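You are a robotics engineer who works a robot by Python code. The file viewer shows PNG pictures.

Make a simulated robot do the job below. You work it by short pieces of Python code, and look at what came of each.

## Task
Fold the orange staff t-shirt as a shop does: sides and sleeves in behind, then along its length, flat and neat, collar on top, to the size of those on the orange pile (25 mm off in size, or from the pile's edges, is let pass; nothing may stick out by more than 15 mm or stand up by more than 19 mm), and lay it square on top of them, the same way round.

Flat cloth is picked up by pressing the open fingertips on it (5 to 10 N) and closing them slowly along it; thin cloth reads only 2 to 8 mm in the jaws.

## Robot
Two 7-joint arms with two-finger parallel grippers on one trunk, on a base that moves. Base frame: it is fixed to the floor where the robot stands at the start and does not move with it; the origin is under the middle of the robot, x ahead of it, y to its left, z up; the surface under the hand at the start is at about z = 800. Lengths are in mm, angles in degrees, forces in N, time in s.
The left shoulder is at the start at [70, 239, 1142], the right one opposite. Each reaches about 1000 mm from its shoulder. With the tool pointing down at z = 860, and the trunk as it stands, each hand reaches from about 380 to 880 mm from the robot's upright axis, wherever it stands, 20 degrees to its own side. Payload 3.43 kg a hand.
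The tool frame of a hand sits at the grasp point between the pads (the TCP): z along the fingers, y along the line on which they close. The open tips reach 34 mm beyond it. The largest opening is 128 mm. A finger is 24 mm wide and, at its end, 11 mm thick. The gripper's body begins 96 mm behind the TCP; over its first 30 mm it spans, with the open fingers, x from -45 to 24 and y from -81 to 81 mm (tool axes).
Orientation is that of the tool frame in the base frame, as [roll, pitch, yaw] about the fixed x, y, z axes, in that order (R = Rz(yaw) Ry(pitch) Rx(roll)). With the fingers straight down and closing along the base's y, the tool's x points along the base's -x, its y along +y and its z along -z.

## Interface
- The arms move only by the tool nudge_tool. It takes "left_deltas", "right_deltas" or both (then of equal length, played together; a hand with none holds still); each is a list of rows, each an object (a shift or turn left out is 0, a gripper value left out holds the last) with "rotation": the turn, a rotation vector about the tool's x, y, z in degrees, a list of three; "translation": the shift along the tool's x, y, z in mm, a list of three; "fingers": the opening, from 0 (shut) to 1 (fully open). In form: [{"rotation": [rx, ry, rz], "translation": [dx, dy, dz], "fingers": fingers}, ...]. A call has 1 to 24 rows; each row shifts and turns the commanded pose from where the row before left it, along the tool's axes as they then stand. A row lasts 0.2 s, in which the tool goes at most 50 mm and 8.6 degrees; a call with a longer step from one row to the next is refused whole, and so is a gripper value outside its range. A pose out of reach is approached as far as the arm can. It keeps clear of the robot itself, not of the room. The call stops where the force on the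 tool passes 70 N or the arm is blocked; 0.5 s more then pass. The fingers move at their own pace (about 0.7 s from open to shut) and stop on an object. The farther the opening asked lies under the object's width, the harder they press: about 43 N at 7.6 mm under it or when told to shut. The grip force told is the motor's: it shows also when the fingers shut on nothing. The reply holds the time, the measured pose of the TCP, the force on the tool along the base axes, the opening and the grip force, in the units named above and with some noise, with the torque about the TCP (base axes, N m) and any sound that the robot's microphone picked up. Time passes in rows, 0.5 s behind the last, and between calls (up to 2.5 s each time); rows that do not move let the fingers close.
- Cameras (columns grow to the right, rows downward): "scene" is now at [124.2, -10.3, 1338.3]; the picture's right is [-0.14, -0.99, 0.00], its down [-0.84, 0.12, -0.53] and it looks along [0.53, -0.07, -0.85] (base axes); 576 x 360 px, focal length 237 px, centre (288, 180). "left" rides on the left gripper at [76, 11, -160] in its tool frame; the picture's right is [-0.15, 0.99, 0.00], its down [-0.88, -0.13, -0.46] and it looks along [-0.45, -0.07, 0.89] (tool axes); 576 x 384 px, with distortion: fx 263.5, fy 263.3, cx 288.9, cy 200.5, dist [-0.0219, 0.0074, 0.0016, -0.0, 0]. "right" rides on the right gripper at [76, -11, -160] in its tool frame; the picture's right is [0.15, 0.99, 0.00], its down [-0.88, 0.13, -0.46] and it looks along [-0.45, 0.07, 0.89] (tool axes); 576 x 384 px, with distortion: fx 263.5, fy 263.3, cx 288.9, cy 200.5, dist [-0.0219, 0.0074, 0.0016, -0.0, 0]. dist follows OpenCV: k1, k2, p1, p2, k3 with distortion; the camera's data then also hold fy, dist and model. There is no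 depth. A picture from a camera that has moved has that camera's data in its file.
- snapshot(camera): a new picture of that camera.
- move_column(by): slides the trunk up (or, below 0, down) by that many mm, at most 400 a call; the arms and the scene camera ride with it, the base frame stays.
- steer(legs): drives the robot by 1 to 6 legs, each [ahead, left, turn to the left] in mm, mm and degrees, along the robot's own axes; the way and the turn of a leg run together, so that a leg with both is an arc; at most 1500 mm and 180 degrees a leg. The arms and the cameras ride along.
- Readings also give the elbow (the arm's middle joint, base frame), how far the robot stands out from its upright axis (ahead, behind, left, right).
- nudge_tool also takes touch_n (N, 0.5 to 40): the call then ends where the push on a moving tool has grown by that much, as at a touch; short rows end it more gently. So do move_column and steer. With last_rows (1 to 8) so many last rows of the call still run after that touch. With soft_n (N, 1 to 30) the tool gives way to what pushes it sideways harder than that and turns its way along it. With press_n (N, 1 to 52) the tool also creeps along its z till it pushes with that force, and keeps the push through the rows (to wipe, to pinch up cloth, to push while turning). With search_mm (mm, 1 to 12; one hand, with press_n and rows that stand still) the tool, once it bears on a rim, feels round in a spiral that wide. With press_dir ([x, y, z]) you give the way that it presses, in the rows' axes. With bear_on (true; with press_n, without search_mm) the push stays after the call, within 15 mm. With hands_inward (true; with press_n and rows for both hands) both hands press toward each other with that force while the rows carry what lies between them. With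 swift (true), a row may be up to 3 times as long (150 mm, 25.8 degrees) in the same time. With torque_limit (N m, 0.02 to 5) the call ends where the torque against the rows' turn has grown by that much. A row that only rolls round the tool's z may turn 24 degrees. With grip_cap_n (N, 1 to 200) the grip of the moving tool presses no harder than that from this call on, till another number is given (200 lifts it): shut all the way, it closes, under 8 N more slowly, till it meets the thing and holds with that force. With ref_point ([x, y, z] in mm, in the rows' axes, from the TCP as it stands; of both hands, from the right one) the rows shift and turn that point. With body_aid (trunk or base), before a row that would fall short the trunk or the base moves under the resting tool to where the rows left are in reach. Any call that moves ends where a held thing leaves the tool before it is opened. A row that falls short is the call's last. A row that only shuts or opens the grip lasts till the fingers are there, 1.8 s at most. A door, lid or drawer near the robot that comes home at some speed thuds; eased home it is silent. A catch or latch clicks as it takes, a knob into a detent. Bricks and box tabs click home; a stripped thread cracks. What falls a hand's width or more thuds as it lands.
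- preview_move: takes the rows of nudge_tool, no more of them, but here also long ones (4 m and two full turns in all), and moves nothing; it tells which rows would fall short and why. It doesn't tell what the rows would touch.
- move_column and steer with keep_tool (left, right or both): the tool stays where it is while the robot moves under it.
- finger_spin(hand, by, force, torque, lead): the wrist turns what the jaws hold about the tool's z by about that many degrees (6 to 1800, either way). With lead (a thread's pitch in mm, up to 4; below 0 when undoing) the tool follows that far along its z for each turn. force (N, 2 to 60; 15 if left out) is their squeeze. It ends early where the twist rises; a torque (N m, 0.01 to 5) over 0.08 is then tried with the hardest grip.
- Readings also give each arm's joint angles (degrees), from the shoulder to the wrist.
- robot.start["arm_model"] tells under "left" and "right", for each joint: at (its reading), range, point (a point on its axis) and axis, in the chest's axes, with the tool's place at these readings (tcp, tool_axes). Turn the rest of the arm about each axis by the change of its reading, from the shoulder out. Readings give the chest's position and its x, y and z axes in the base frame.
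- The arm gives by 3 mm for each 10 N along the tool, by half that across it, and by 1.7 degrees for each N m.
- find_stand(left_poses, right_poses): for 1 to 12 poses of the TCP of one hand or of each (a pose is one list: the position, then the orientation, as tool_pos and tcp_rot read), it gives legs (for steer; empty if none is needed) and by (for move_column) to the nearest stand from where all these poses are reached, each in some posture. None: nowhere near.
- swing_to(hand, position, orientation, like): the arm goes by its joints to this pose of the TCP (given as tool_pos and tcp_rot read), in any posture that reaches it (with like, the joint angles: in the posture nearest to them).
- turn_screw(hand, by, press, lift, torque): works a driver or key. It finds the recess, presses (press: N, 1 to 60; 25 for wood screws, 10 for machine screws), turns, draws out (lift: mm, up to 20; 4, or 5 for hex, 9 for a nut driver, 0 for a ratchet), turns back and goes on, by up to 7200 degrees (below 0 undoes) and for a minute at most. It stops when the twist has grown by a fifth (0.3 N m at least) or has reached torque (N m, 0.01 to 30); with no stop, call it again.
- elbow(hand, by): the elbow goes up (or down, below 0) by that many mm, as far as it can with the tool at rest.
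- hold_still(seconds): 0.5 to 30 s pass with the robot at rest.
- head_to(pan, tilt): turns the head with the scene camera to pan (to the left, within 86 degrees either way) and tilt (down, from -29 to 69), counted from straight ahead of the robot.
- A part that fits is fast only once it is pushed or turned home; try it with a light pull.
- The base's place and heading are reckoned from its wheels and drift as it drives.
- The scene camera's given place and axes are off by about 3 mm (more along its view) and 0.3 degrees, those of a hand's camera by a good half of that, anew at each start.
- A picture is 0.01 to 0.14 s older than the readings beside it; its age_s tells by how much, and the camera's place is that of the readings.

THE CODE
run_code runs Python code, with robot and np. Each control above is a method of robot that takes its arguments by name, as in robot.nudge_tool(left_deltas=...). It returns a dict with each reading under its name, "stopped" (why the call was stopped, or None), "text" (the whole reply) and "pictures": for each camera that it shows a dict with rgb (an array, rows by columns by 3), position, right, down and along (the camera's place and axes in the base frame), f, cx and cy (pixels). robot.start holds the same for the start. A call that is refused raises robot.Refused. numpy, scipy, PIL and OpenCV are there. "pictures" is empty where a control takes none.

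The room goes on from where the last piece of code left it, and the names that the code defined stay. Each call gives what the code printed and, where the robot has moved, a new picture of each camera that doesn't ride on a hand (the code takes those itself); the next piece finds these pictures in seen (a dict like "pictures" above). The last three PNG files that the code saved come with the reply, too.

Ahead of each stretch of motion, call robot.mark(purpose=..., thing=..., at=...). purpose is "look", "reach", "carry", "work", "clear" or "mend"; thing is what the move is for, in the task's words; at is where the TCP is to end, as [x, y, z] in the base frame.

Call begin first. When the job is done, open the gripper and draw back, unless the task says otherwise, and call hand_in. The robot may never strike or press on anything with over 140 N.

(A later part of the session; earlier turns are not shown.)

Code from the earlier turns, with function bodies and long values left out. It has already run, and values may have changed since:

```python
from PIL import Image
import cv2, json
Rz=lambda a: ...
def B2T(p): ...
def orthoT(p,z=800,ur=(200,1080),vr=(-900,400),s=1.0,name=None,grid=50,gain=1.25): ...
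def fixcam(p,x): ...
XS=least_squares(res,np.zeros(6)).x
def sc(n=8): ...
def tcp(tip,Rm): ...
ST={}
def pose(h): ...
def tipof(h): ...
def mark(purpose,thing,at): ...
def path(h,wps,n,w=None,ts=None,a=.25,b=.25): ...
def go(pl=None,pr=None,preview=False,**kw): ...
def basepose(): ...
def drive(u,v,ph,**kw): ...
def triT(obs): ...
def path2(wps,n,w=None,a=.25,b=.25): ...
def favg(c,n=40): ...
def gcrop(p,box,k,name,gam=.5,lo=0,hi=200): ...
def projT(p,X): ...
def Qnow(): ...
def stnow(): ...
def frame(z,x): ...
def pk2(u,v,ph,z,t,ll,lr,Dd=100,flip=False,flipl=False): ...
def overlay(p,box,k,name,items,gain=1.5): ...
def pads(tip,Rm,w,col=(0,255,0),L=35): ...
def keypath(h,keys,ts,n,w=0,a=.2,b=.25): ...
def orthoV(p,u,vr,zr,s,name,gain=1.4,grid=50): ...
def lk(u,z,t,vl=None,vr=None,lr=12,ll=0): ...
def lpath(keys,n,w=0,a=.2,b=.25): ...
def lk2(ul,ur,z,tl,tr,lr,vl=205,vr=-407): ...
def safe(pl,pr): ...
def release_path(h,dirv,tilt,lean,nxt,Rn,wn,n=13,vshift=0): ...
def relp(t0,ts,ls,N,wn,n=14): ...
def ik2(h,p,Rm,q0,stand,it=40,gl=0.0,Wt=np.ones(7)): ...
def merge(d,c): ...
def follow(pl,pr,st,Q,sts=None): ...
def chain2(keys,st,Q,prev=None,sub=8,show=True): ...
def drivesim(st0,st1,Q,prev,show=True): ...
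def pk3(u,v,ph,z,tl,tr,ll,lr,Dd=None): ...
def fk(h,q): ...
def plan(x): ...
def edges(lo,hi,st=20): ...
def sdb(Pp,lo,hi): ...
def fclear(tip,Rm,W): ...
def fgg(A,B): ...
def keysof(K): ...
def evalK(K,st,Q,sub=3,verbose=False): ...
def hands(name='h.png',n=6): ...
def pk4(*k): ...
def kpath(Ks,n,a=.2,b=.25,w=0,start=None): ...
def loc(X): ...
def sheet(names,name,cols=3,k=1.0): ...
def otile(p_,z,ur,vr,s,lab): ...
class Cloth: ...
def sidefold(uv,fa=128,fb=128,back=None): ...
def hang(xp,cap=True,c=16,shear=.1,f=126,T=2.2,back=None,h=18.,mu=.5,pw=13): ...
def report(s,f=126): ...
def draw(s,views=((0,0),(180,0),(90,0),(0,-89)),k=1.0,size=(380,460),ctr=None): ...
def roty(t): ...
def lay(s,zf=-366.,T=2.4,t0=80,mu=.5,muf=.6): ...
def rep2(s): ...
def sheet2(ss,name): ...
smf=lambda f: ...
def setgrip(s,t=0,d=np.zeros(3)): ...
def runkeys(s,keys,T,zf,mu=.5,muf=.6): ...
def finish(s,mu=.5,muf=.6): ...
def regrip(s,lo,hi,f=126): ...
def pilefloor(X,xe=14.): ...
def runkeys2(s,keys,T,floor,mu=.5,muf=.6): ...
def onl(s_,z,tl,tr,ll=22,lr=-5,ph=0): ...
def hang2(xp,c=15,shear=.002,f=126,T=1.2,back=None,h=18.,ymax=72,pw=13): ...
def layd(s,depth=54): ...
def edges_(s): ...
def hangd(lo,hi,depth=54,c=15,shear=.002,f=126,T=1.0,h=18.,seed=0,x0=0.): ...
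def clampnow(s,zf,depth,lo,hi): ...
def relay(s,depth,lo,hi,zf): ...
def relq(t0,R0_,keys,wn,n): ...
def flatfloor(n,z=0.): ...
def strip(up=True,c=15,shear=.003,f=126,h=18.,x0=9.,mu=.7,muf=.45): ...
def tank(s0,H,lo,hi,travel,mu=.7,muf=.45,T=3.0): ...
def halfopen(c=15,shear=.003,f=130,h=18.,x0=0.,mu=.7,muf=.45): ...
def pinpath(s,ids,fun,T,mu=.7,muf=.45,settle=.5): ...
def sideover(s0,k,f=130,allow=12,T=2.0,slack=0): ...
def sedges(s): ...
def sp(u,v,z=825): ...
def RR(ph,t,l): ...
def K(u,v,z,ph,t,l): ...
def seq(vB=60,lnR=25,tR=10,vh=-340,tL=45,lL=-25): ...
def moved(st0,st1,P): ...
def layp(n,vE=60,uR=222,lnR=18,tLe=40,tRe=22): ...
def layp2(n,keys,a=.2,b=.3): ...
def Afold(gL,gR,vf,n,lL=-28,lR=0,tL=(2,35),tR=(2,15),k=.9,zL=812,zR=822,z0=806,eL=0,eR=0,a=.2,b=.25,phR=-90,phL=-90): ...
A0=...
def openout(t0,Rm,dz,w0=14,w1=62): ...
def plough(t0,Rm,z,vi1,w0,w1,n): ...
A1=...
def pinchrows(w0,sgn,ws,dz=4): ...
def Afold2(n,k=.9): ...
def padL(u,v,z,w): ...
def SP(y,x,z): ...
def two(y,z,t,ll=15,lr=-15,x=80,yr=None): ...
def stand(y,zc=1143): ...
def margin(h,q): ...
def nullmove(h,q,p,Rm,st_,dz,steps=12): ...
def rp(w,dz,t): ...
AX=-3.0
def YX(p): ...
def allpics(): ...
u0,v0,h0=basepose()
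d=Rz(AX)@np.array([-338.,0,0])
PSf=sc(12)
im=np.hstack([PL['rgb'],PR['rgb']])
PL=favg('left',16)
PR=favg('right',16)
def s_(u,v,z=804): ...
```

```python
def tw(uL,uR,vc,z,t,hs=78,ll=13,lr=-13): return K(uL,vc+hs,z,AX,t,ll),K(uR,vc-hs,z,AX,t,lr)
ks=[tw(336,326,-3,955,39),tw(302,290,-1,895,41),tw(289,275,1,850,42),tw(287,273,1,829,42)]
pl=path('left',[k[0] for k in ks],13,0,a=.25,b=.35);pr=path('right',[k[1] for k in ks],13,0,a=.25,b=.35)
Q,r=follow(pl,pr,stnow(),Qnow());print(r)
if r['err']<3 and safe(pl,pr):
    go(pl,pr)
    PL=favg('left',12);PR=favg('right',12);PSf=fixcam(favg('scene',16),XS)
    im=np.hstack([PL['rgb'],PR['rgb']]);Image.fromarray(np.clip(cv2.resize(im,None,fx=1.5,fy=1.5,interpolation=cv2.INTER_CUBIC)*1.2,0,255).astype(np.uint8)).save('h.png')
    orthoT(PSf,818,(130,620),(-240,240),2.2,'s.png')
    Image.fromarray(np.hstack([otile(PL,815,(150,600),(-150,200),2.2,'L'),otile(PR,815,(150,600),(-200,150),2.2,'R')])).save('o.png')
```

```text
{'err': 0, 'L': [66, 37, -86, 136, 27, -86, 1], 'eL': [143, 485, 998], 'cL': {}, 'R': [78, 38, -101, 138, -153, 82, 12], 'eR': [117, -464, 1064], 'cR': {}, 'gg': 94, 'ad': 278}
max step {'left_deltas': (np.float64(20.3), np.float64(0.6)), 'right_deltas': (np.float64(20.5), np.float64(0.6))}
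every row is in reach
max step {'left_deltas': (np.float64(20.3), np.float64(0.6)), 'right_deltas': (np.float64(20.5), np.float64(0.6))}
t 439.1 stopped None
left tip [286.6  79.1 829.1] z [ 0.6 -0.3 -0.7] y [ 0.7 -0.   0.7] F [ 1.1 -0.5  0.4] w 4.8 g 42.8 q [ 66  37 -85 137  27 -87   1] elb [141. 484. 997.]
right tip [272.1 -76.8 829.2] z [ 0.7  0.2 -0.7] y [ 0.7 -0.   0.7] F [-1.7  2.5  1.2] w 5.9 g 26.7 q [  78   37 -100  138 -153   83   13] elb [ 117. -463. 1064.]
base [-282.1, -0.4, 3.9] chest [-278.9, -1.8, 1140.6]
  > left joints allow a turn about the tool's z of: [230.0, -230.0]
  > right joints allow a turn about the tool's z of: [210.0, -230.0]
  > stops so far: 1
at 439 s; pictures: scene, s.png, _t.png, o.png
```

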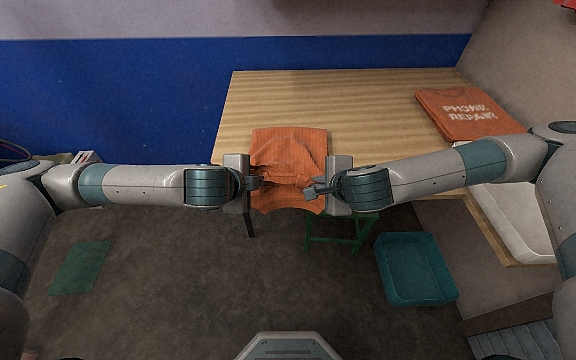

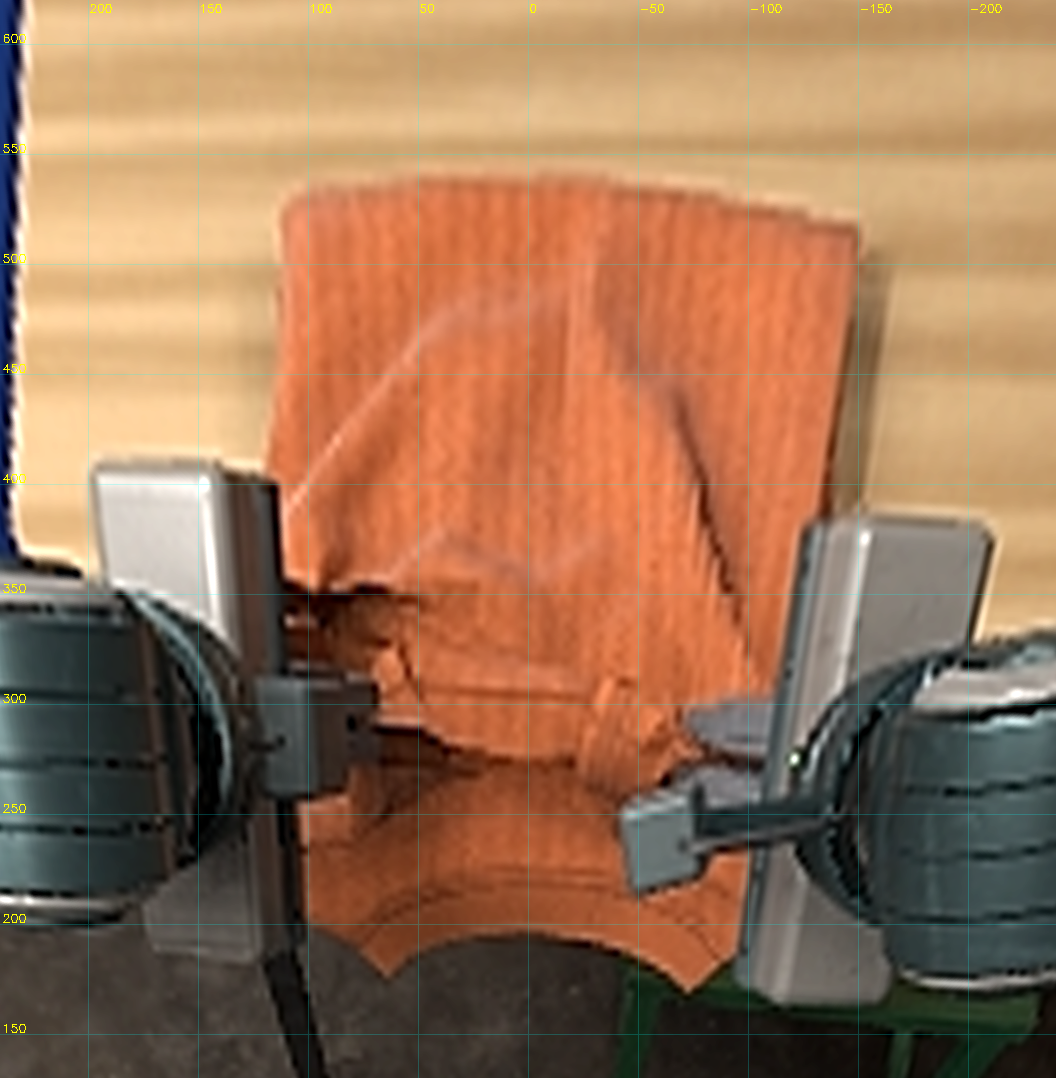

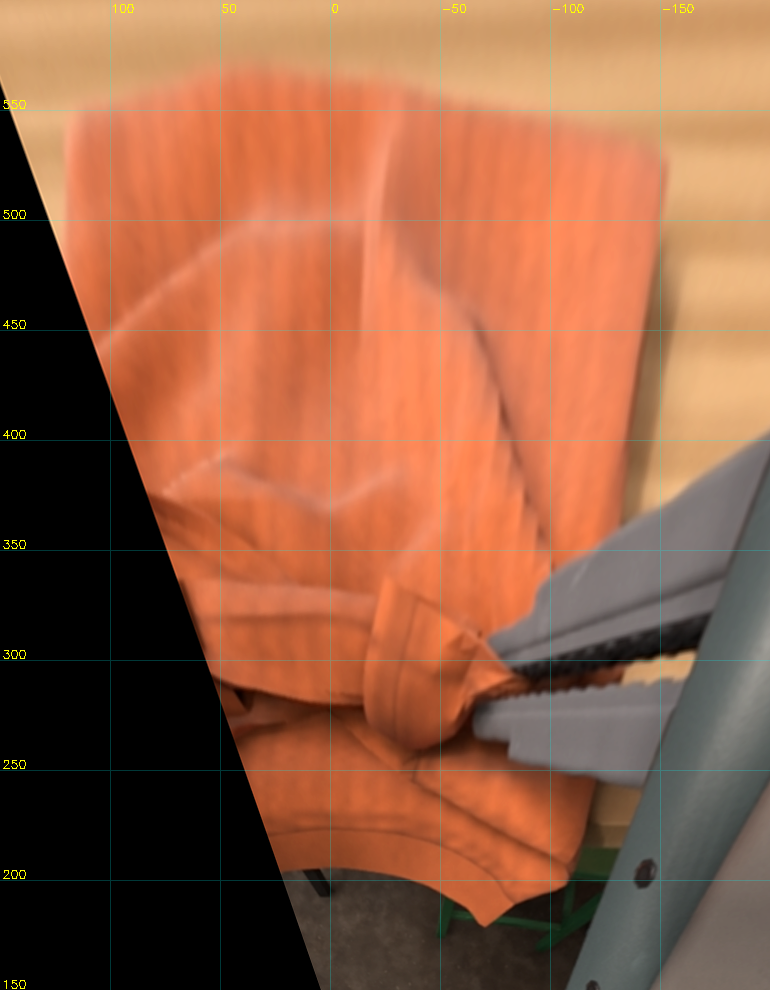

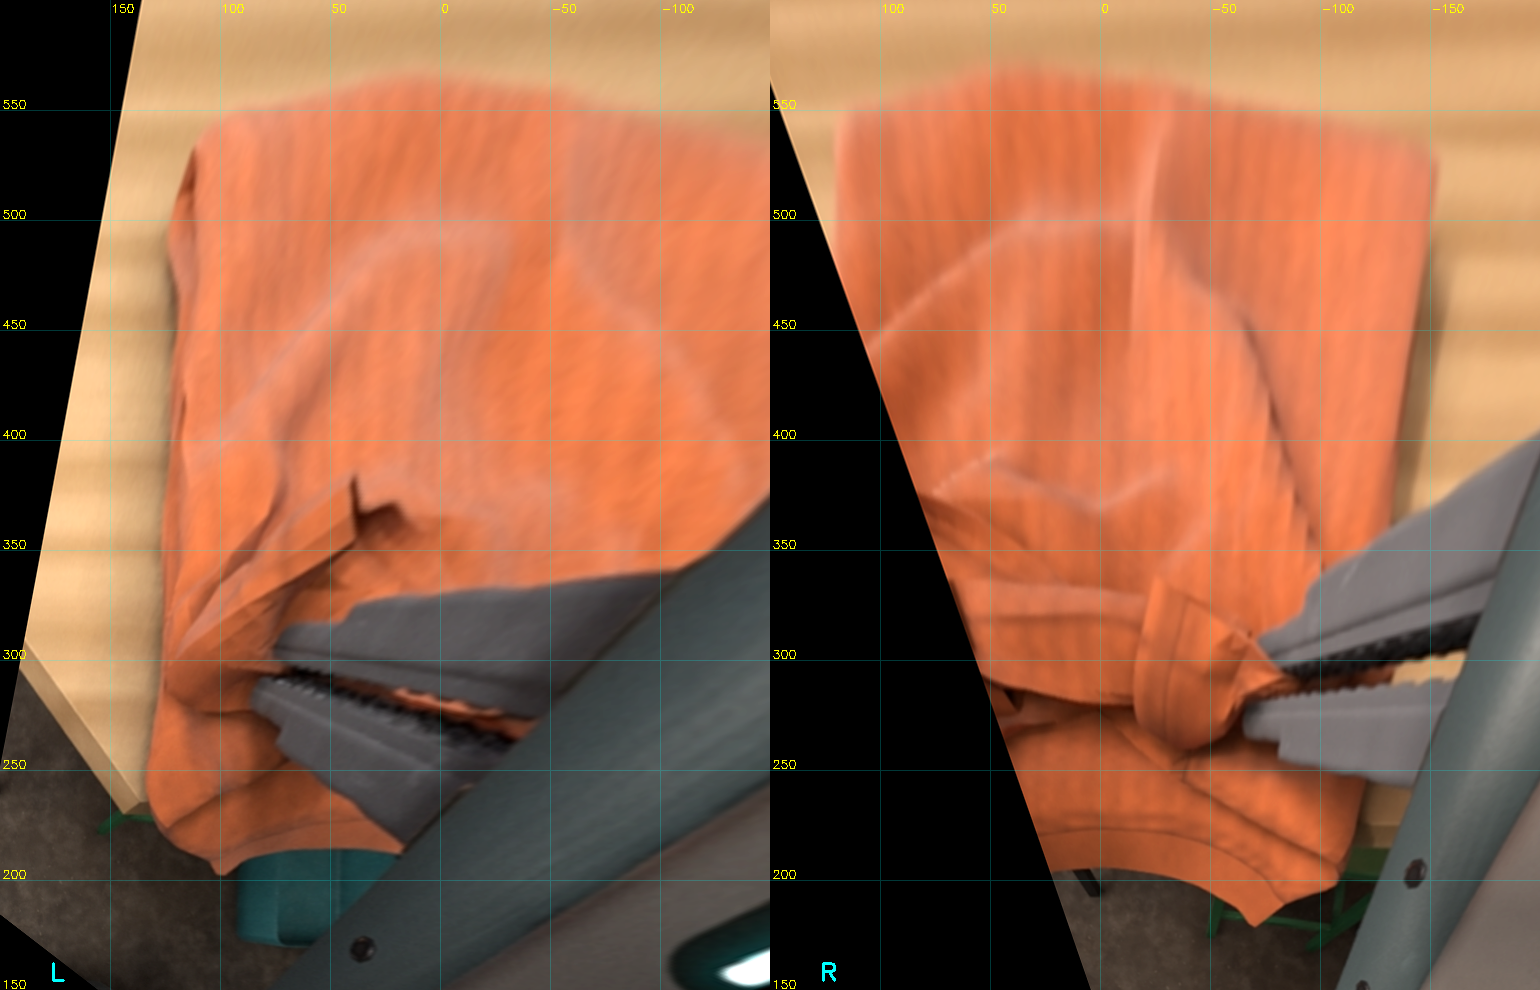

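```python
def relh(h,ln):
    t0_,Rm=tipof(h),pose(h)[1];d=Rz(AX)@np.array([1.,0,0]);a=t0_+9*Rm[:,1]+[0,0,1]
    out=[(a,Rm,22)]*3
    return out+path2([(a,Rm),(t0_-22*d+[0,0,3],RR(AX,30,ln)),(t0_-48*d+[0,0,-1],RR(AX,18,ln)),(t0_-74*d+[0,0,-1],RR(AX,12,ln)),(t0_-84*d+[0,0,16],RR(AX,12,ln)),(t0_-80*d+[0,0,50],RR(AX,12,ln))],16,22,a=.2,b=.25)
pl=relh('left',13);pr=relh('right',-13)
Q,r=follow(pl,pr,stnow(),Qnow());print(r)
if r['err']<3 and safe(pl,pr):
    mark('clear','hem of the orange staff t-shirt',tcp(*pl[-1][:2]))
    go(pl,pr)
    PL=favg('left',12);PR=favg('right',12);PSf=fixcam(favg('scene',16),XS)
    im=np.hstack([PL['rgb'],PR['rgb']]);Image.fromarray(np.clip(cv2.resize(im,None,fx=1.5,fy=1.5,interpolation=cv2.INTER_CUBIC)*1.2,0,255).astype(np.uint8)).save('h.png')
    Image.fromarray(np.hstack([otile(PL,815,(150,600),(-150,200),1.8,'L'),otile(PR,815,(150,600),(-200,150),1.8,'R'),otile(PSf,815,(150,600),(-180,170),1.8,'S')])).save('o.png')
```

```text
{'err': 0, 'L': [76, 36, -74, 133, 74, -91, 2], 'eL': [168, 477, 1063], 'cL': {}, 'R': [90, 39, -91, 135, -104, 77, 7], 'eR': [122, -468, 1143], 'cR': {}, 'gg': 94, 'ad': 278}
max step {'left_deltas': (np.float64(15.1), np.float64(3.0)), 'right_deltas': (np.float64(15.1), np.float64(3.0))}
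every row is in reach
max step {'left_deltas': (np.float64(15.1), np.float64(3.0)), 'right_deltas': (np.float64(15.1), np.float64(3.0))}
t 443.6 stopped None
left tip [207.1  83.6 878.7] z [ 0.2 -0.2 -0.9] y [ 1.  -0.1  0.2] F [ 0.5 -1.8 -0.7] w 21.8 g 0.0 q [ 76  36 -75 134  74 -90   2] elb [ 165.  478. 1065.]
right tip [192.7 -72.8 878.7] z [ 0.2  0.2 -0.9] y [ 1.  -0.1  0.2] F [-1.   0.7  0.6] w 21.8 g 0.2 q [  90   38  -91  135 -104   78    8] elb [ 122. -469. 1143.]
base [-282.0, -0.4, 3.9] chest [-278.7, -1.8, 1141.1]
  > left joints allow a turn about the tool's z of: [180.0, -180.0]
  > right joints allow a turn about the tool's z of: [170.0, -180.0]
  > stops so far: 1
at 444 s; pictures: scene, h.png, _t.png, o.png
```

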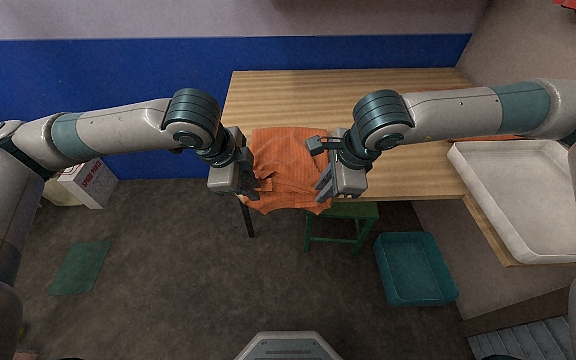

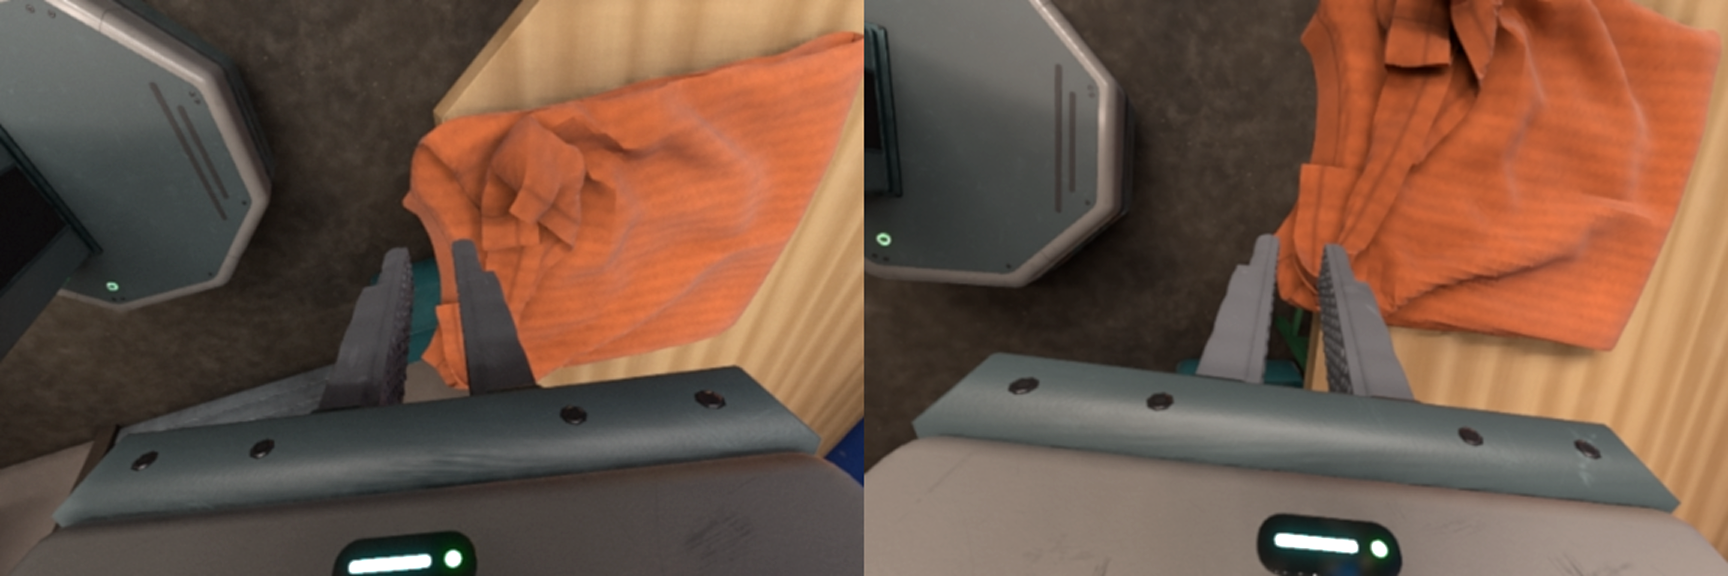

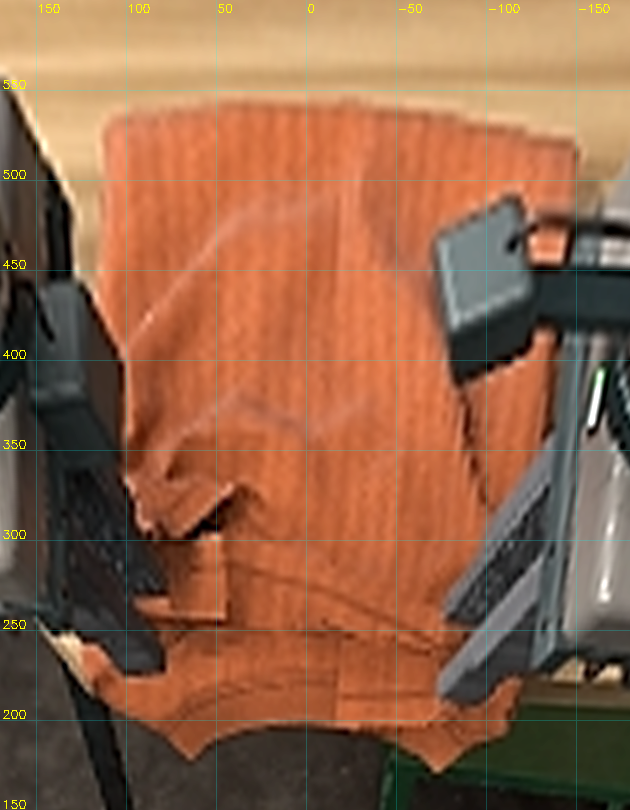

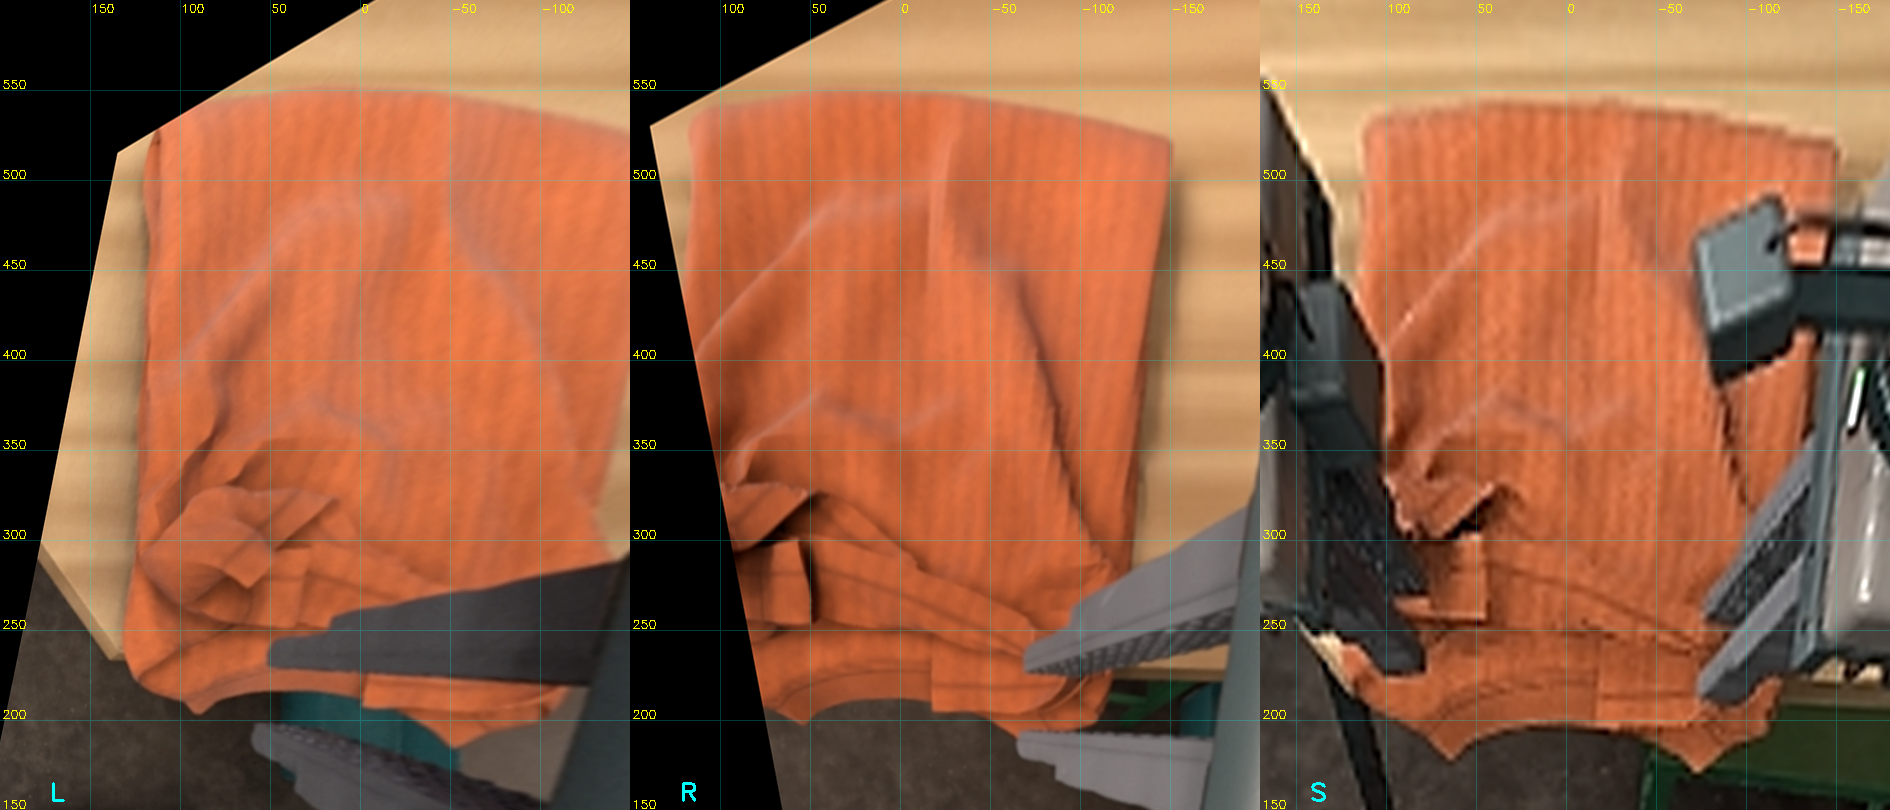

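```python
PL=favg('left',30);PR=favg('right',30);PSf=fixcam(favg('scene',40),XS)
gcrop(PL,(260,50,460,240),7,'c.png',1.3,30,230)
gcrop(PR,(260,0,460,220),6,'d.png',1.3,30,230)
gcrop(PSf,(235,150,340,220),14,'s.png',1.2,20,220)
print(B2T(PL['position']),B2T(PR['position']))
```

```text
[ 187.6  202.7 1048.6] [ 139.9  -39.8 1077.2]
at 444 s; pictures: c.png, d.png, s.png
```

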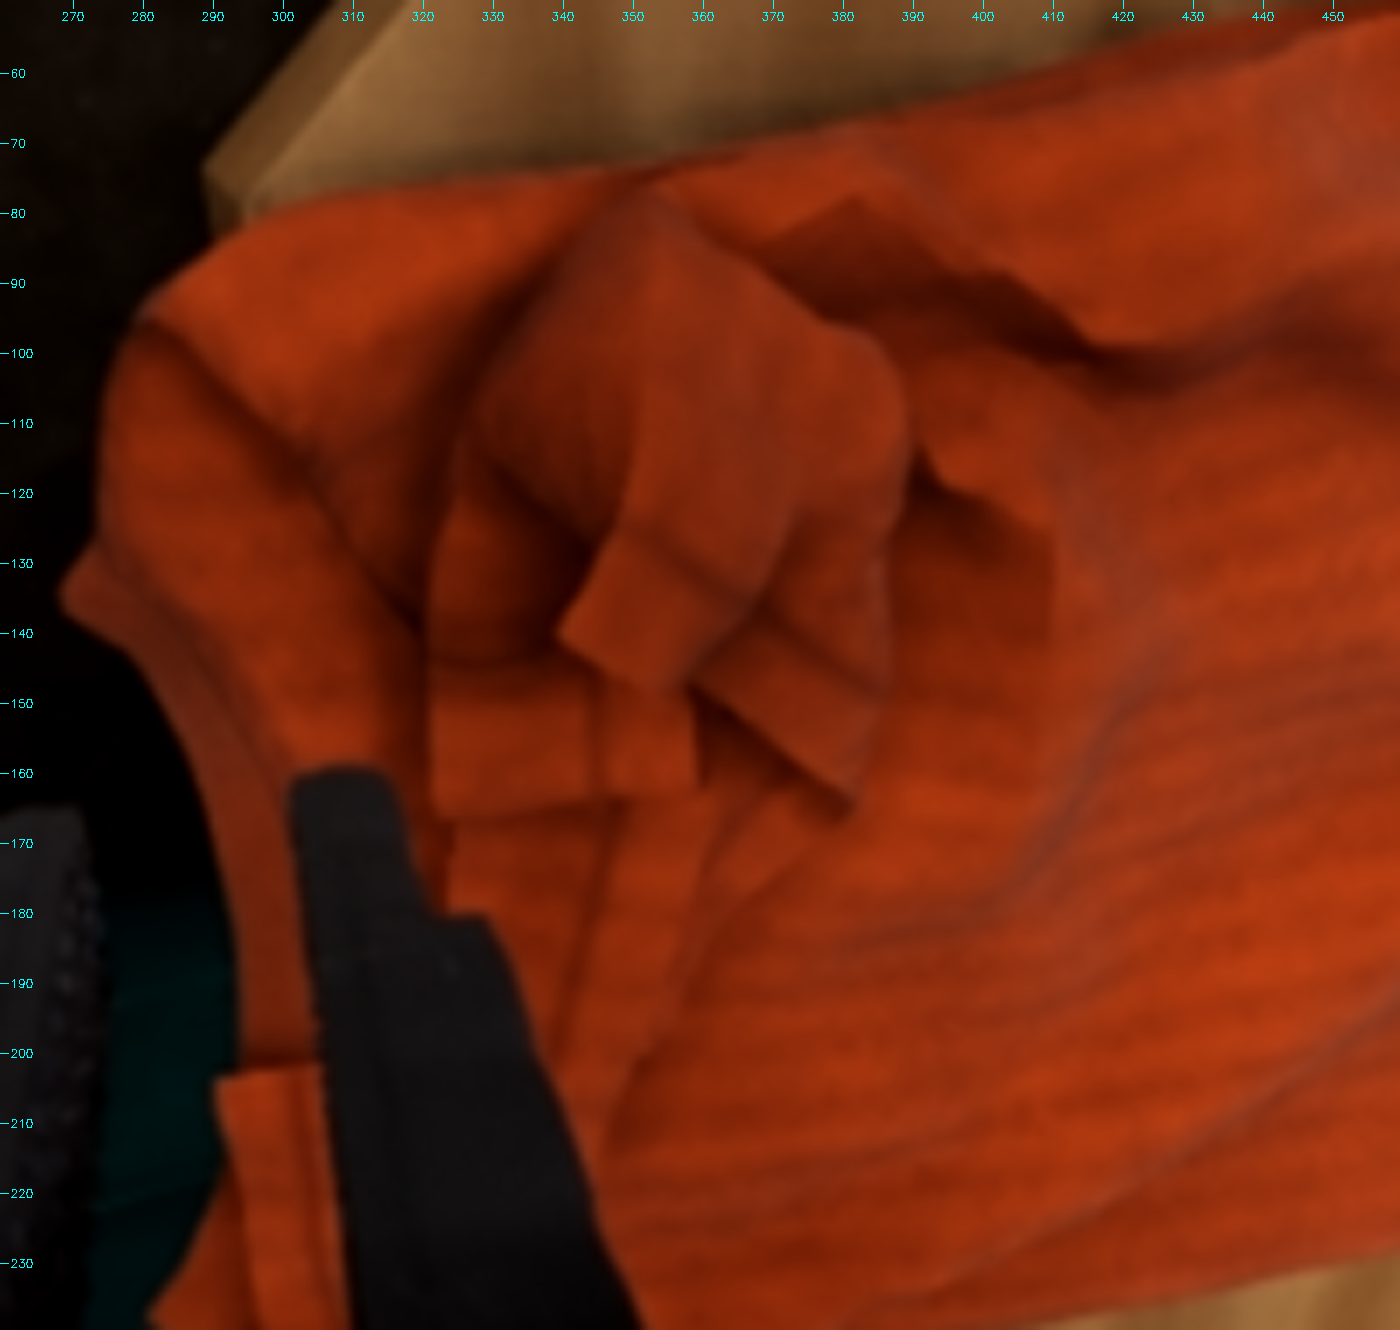

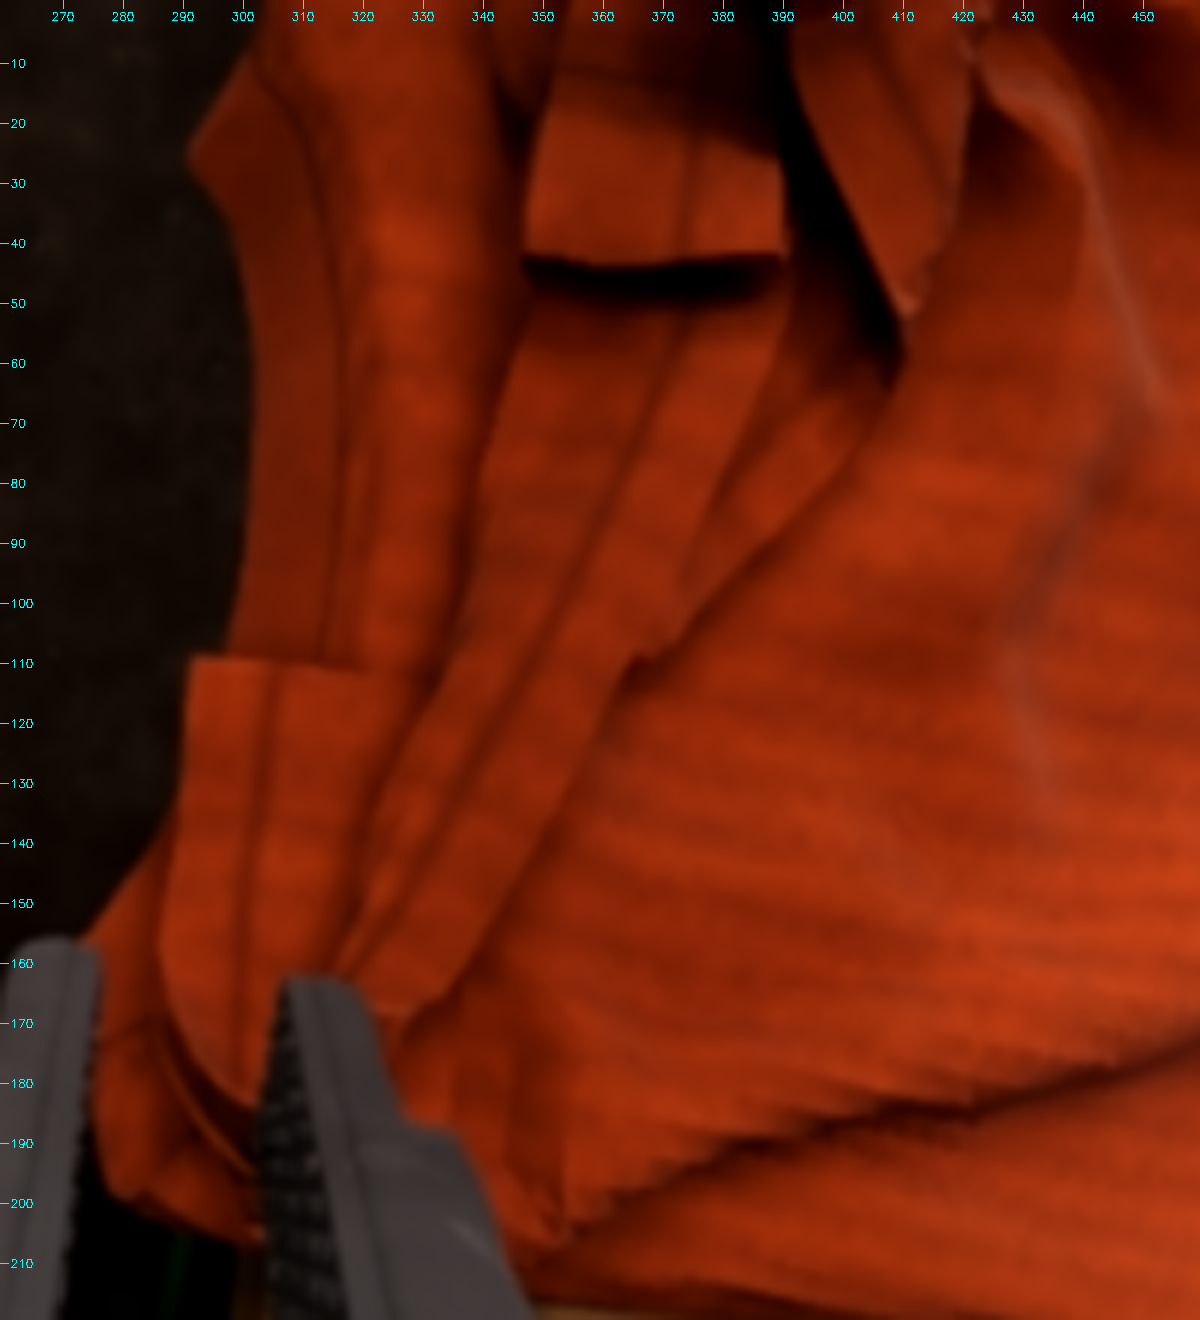

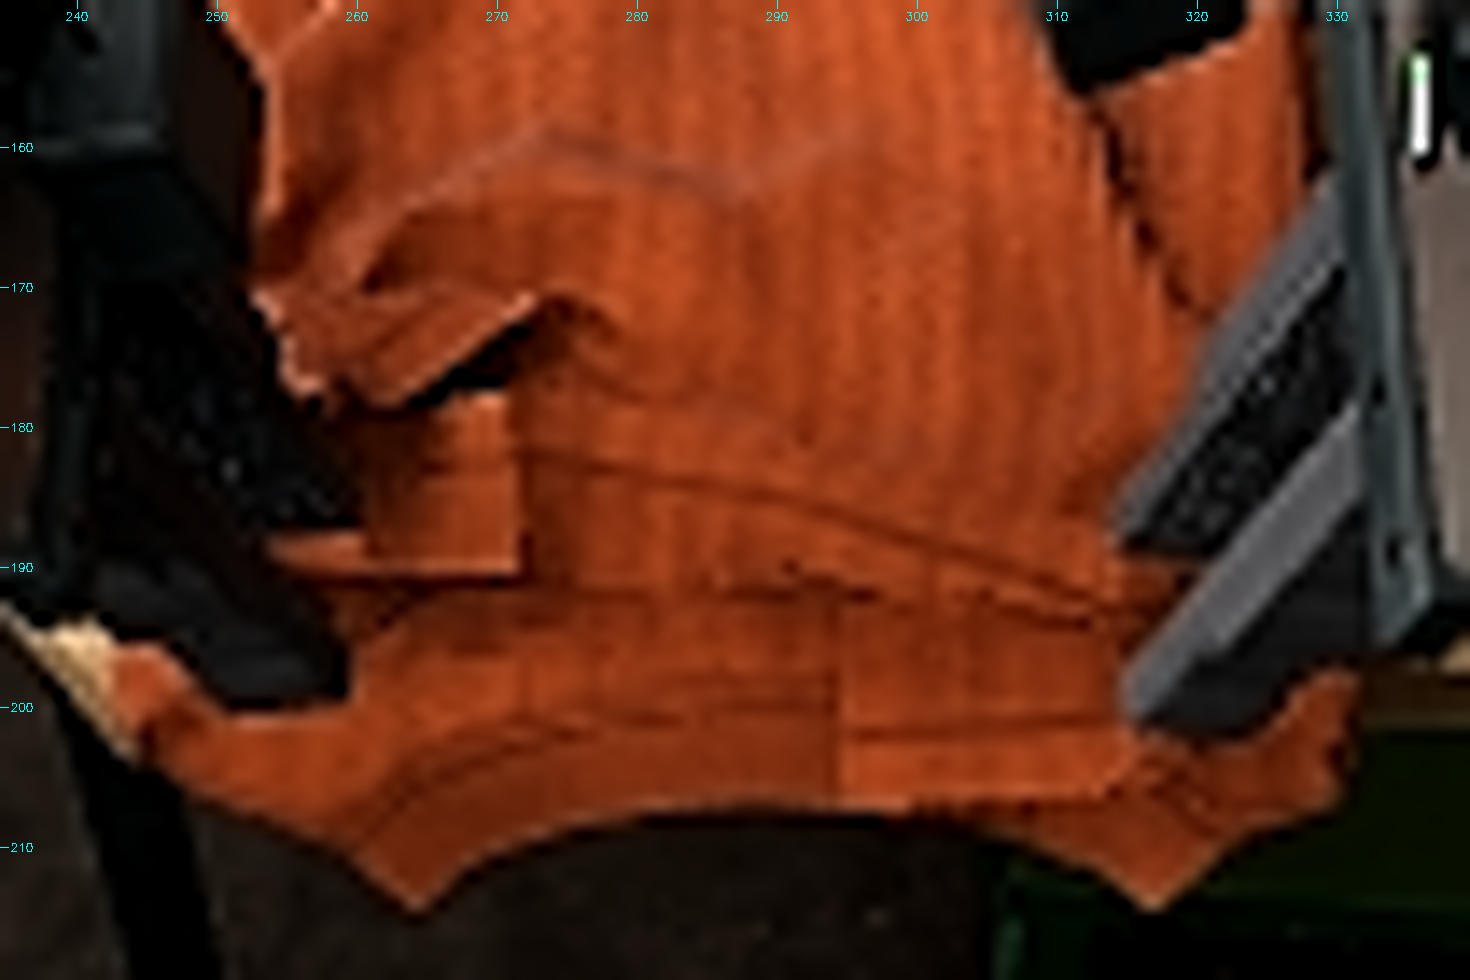

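```python
for nm,obs in [('tab B corner',[(PL,359,162),(PR,390,42),(PSf,270.5,177.5)]),('crease B',[(PL,322,166),(PR,347,42),(PSf,271.5,190)]),('stand tip1',[(PL,381,165),(PR,410,52),(PSf,272.5,171)]),
  ('tip2',[(PL,339,140),(PSf,256,177)]),('tip2b',[(PL,354,149),(PSf,259,177.5)]),('wr',[(PL,427,143),(PR,452,67),(PSf,273,159)]),('wr2',[(PL,404,178),(PR,428,108),(PSf,287,163)]),('A flap hem',[(PL,290.5,204),(PR,291.5,109),(PSf,294.5,206)]),('tab mid',[(PL,351,199),(PR,364,110)]),('dent',[(PL,391,114),(PR,423,11),(PSf,260.5,169.5)]),
  ('B tip',[(PL,268,135),(PR,291,26),(PSf,264,214.5)])]:
    X,e=triT(obs);print(nm,X,np.round([np.linalg.norm(x) for x in e],1))
```

```text
tab B corner [284.  47. 841.] [0.1 1.5 0.4]
crease B [249.  45. 826.] [0.3 0.7 0.2]
stand tip1 [303.  40. 846.] [1.3 0.6 0.5]
tip2 [262.  86. 862.] [6.7 2.1]
tip2b [270.  76. 858.] [1.1 0.3]
wr [364.  39. 833.] [1.1 0.9 0.4]
wr2 [345.  -3. 831.] [1.2 1.8 0.2]
A flap hem [210. -17. 799.] [0.6 0.6 0.4]
tab mid [278. -12. 827.] [0.8 0.9]
dent [323.  80. 830.] [2.1 3.8 1.6]
B tip [207.  69. 770.] [0.4 0.9 0.2]
at 444 s; pictures: none, as the robot has not moved
```

```python
RLs=RR(AX,0,18);RRs=RR(AX,0,-18);dA=Rz(AX)@np.array([1.,0,0])
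def far(u,v,z,Rm,w=90): return (np.array([u,v,z],float)-w/2*dA,Rm)
pl=path('left',[far(322,72,884,RLs),far(338,66,866,RLs),far(336,66,840,RLs)],10,90,a=.3,b=.25)
pr=path('right',[far(296,-50,874,RRs),far(312,-44,852,RRs),far(308,-42,828,RRs)],10,90,a=.3,b=.25)
pl+=path2([far(336,66,840,RLs),far(285,72,832,RLs),far(240,84,824,RLs),far(200,92,820,RLs),far(186,94,838,RLs)],14,90,a=.2,b=.25)
pr+=path2([far(308,-42,828,RRs),far(275,-42,824,RRs),far(235,-44,818,RRs),far(198,-46,814,RRs),far(186,-47,834,RRs)],14,90,a=.2,b=.25)
Q,r=follow(pl,pr,stnow(),Qnow());print(r)
if r['err']<3 and r['gg']>30 and safe(pl,pr):
    mark('work','hem of the orange staff t-shirt',tcp(*pl[-1][:2]))
    go(pl,pr)
    PL=favg('left',20);PR=favg('right',20);PSf=fixcam(favg('scene',24),XS)
    im=np.hstack([PL['rgb'],PR['rgb']]);Image.fromarray(np.clip(cv2.resize(im,None,fx=1.5,fy=1.5,interpolation=cv2.INTER_CUBIC)*1.1,0,255).astype(np.uint8)).save('h.png')
    Image.fromarray(np.hstack([otile(PL,815,(150,580),(-150,200),1.8,'L'),otile(PR,815,(150,580),(-200,150),1.8,'R'),otile(PSf,815,(150,580),(-180,170),1.8,'S')])).save('o.png')
```

```text
{'err': 0, 'L': [69, 41, -74, 136, 80, -84, 1], 'eL': [136, 511, 1029], 'cL': {}, 'R': [83, 38, -92, 134, -100, 71, 6], 'eR': [122, -466, 1101], 'cR': {}, 'gg': 76, 'ad': 277}
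max step {'left_deltas': (np.float64(17.6), np.float64(2.8)), 'right_deltas': (np.float64(16.5), np.float64(2.9))}
every row is in reach
max step {'left_deltas': (np.float64(17.6), np.float64(2.8)), 'right_deltas': (np.float64(16.5), np.float64(2.9))}
t 448.9 stopped None
left tip [140.6  96.5 838.1] z [-0.  -0.3 -0.9] y [ 1.  -0.1  0. ] F [ 0.5 -1.8 -2.4] w 89.9 g 0.0 q [ 69  42 -74 136  80 -85   1] elb [ 135.  511. 1029.]
right tip [140.6 -44.3 834.4] z [ 0.   0.3 -0.9] y [ 1.  -0.1  0. ] F [-0.2  1.   0.6] w 90.3 g 0.1 q [  83   38  -91  134 -100   72    7] elb [ 121. -466. 1098.]
base [-282.1, -0.4, 3.9] chest [-278.9, -1.6, 1141.1]
  > left joints allow a turn about the tool's z of: [170.0, -170.0]
  > right joints allow a turn about the tool's z of: [170.0, -180.0]
  > stops so far: 1
at 449 s; pictures: scene, h.png, _t.png, o.png
```

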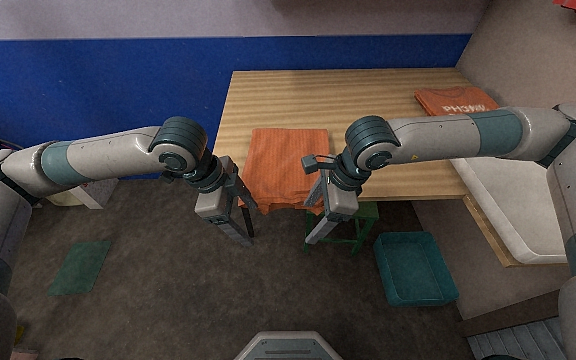

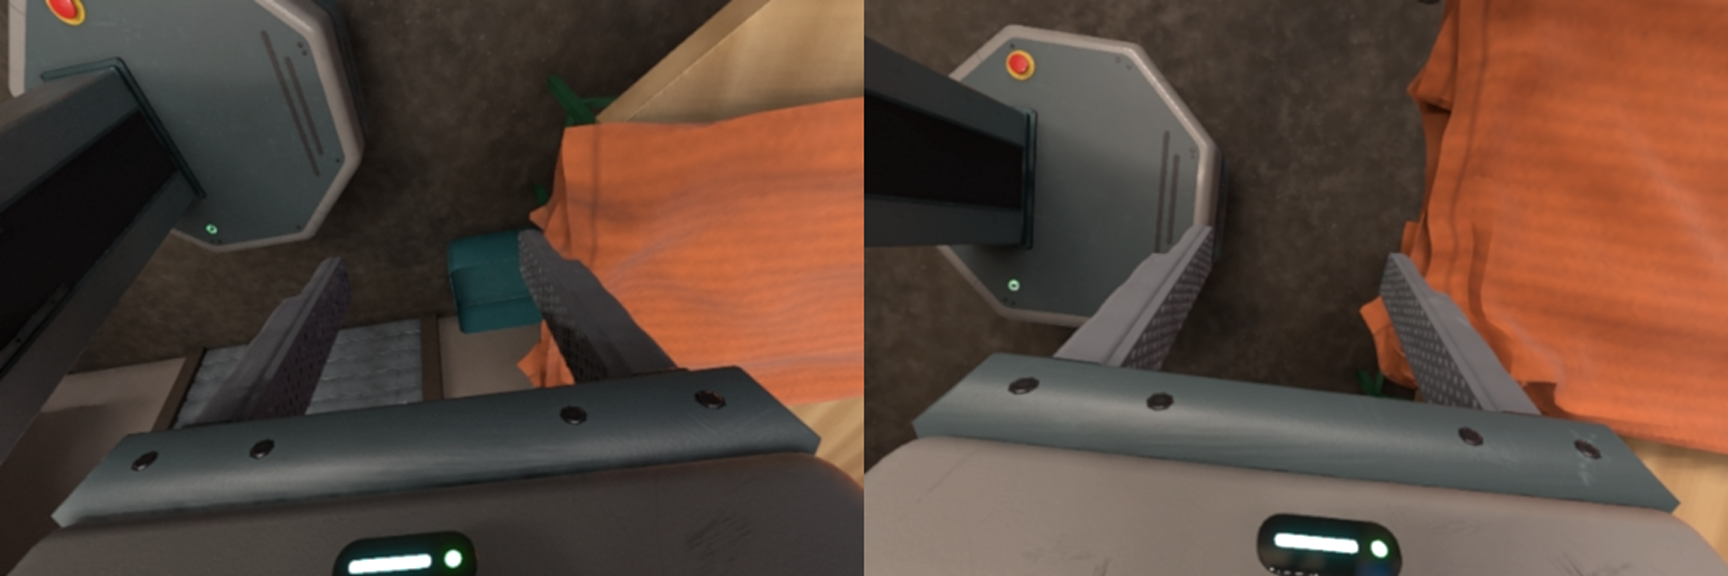

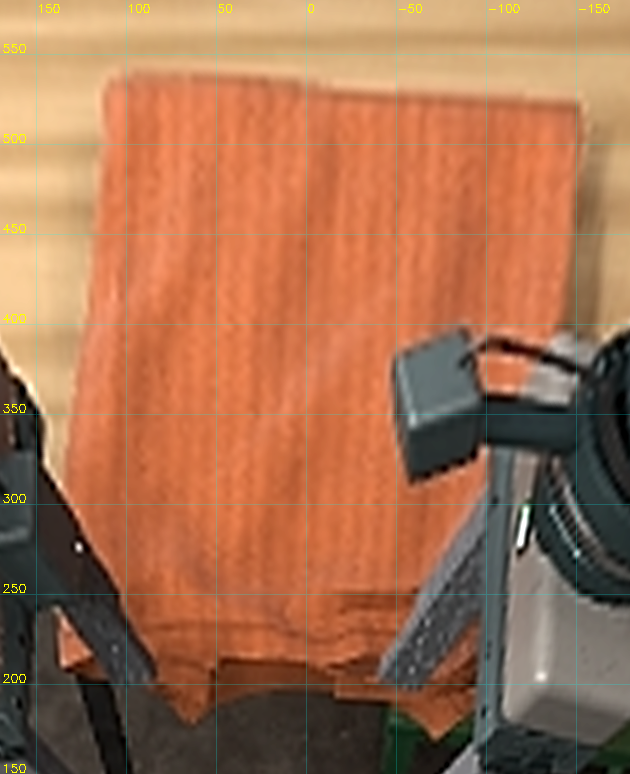

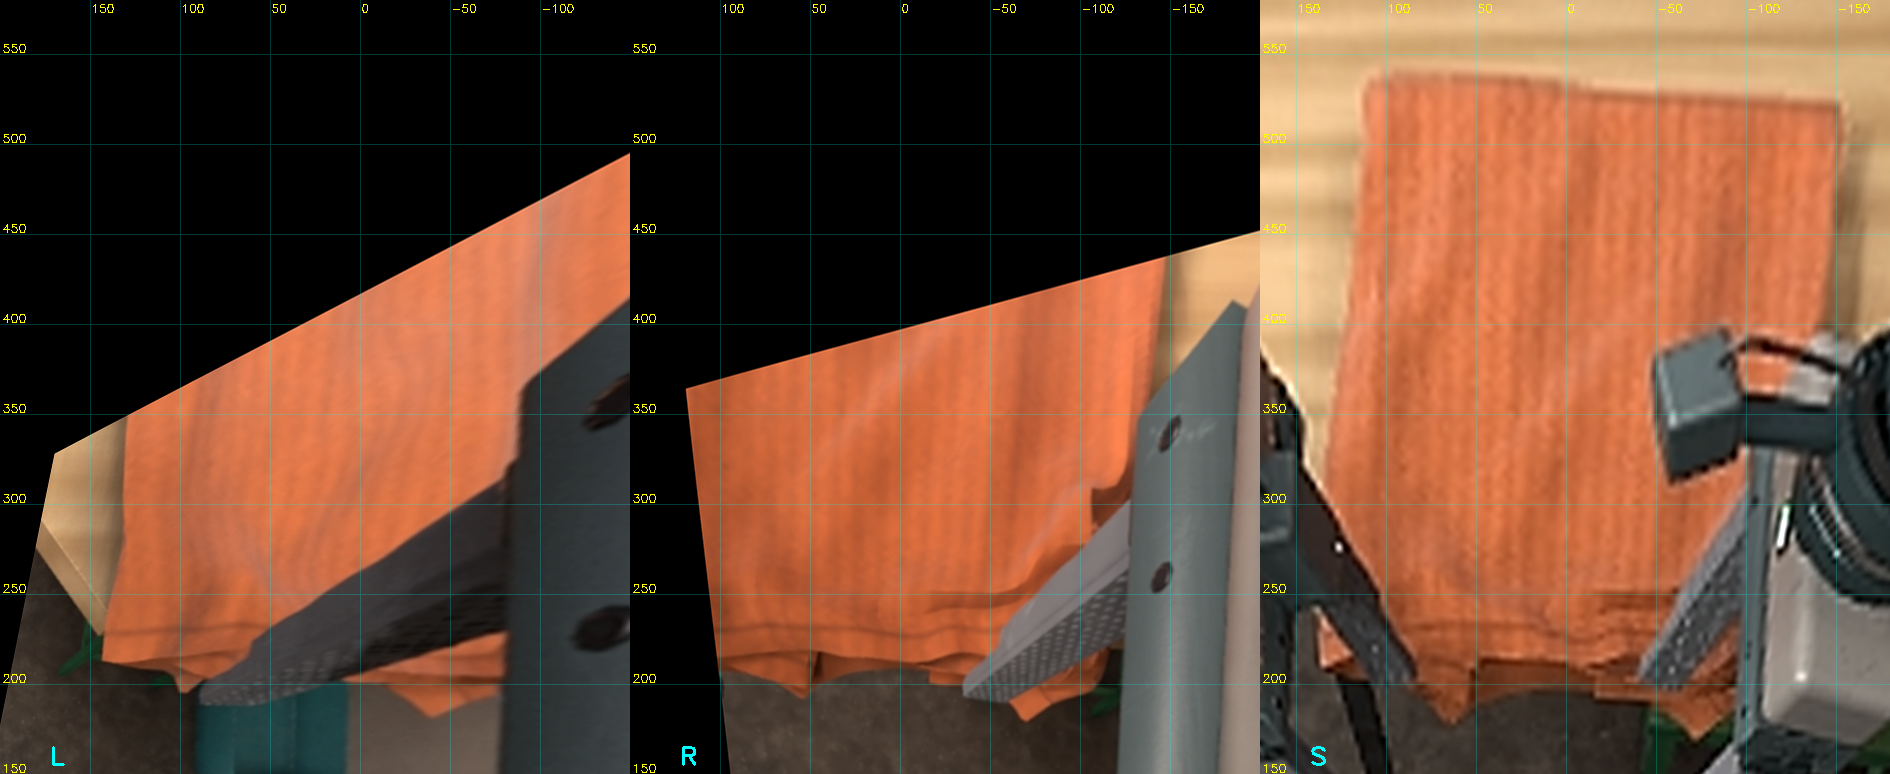

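```python
import inspect
S=sc(12)
Image.fromarray(cv2.resize(S['rgb'],None,fx=2.4,fy=2.4,interpolation=cv2.INTER_CUBIC)).save('a.png')
Lp=favg('left',10);Rp=favg('right',10)
Image.fromarray(cv2.resize(Lp['rgb'],None,fx=2,fy=2,interpolation=cv2.INTER_CUBIC)).save('b.png')
Image.fromarray(cv2.resize(Rp['rgb'],None,fx=2,fy=2,interpolation=cv2.INTER_CUBIC)).save('c.png')
print(tipof('left'),tipof('right'),basepose(),stnow())
print(ST['text'] if 'text' in ST else ST.keys())
```

```text
[140.6  96.5 838.1] [140.6 -44.3 834.4] (np.float64(-280.3319017718725), np.float64(31.537197861655855), -2.6) (np.float64(-280.3319017718725), np.float64(31.537197861655855), -2.6, 1141.1)
dict_keys(['stopped', 'time', 'left_tool_pos', 'left_tcp_rot', 'left_contact_force', 'left_wrist_torque', 'left_width', 'left_gripper_force', 'left_joint angles', 'left_elbow', 'right_tool_pos', 'right_tcp_rot', 'right_contact_force', 'right_wrist_torque', 'right_width', 'right_gripper_force', 'right_joint angles', 'right_elbow', 'trunk travel left (down, up)', 'robot x, y, heading', 'stands out', 'chest position', 'chest axes', 'head pan, tilt', 'arm_model', "left joints allow a turn about the tool's z of", "right joints allow a turn about the tool's z of", 'the right wrist leant on something, up to 27 N', 'stops so far', 'stopped in row 7 (right hand)', 'the right wrist leant on something, up to 13 N', 'left_mean force', 'right_mean force', 'stopped in row 6 (left hand)'])
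at 449 s; pictures: a.png, b.png, c.png
```

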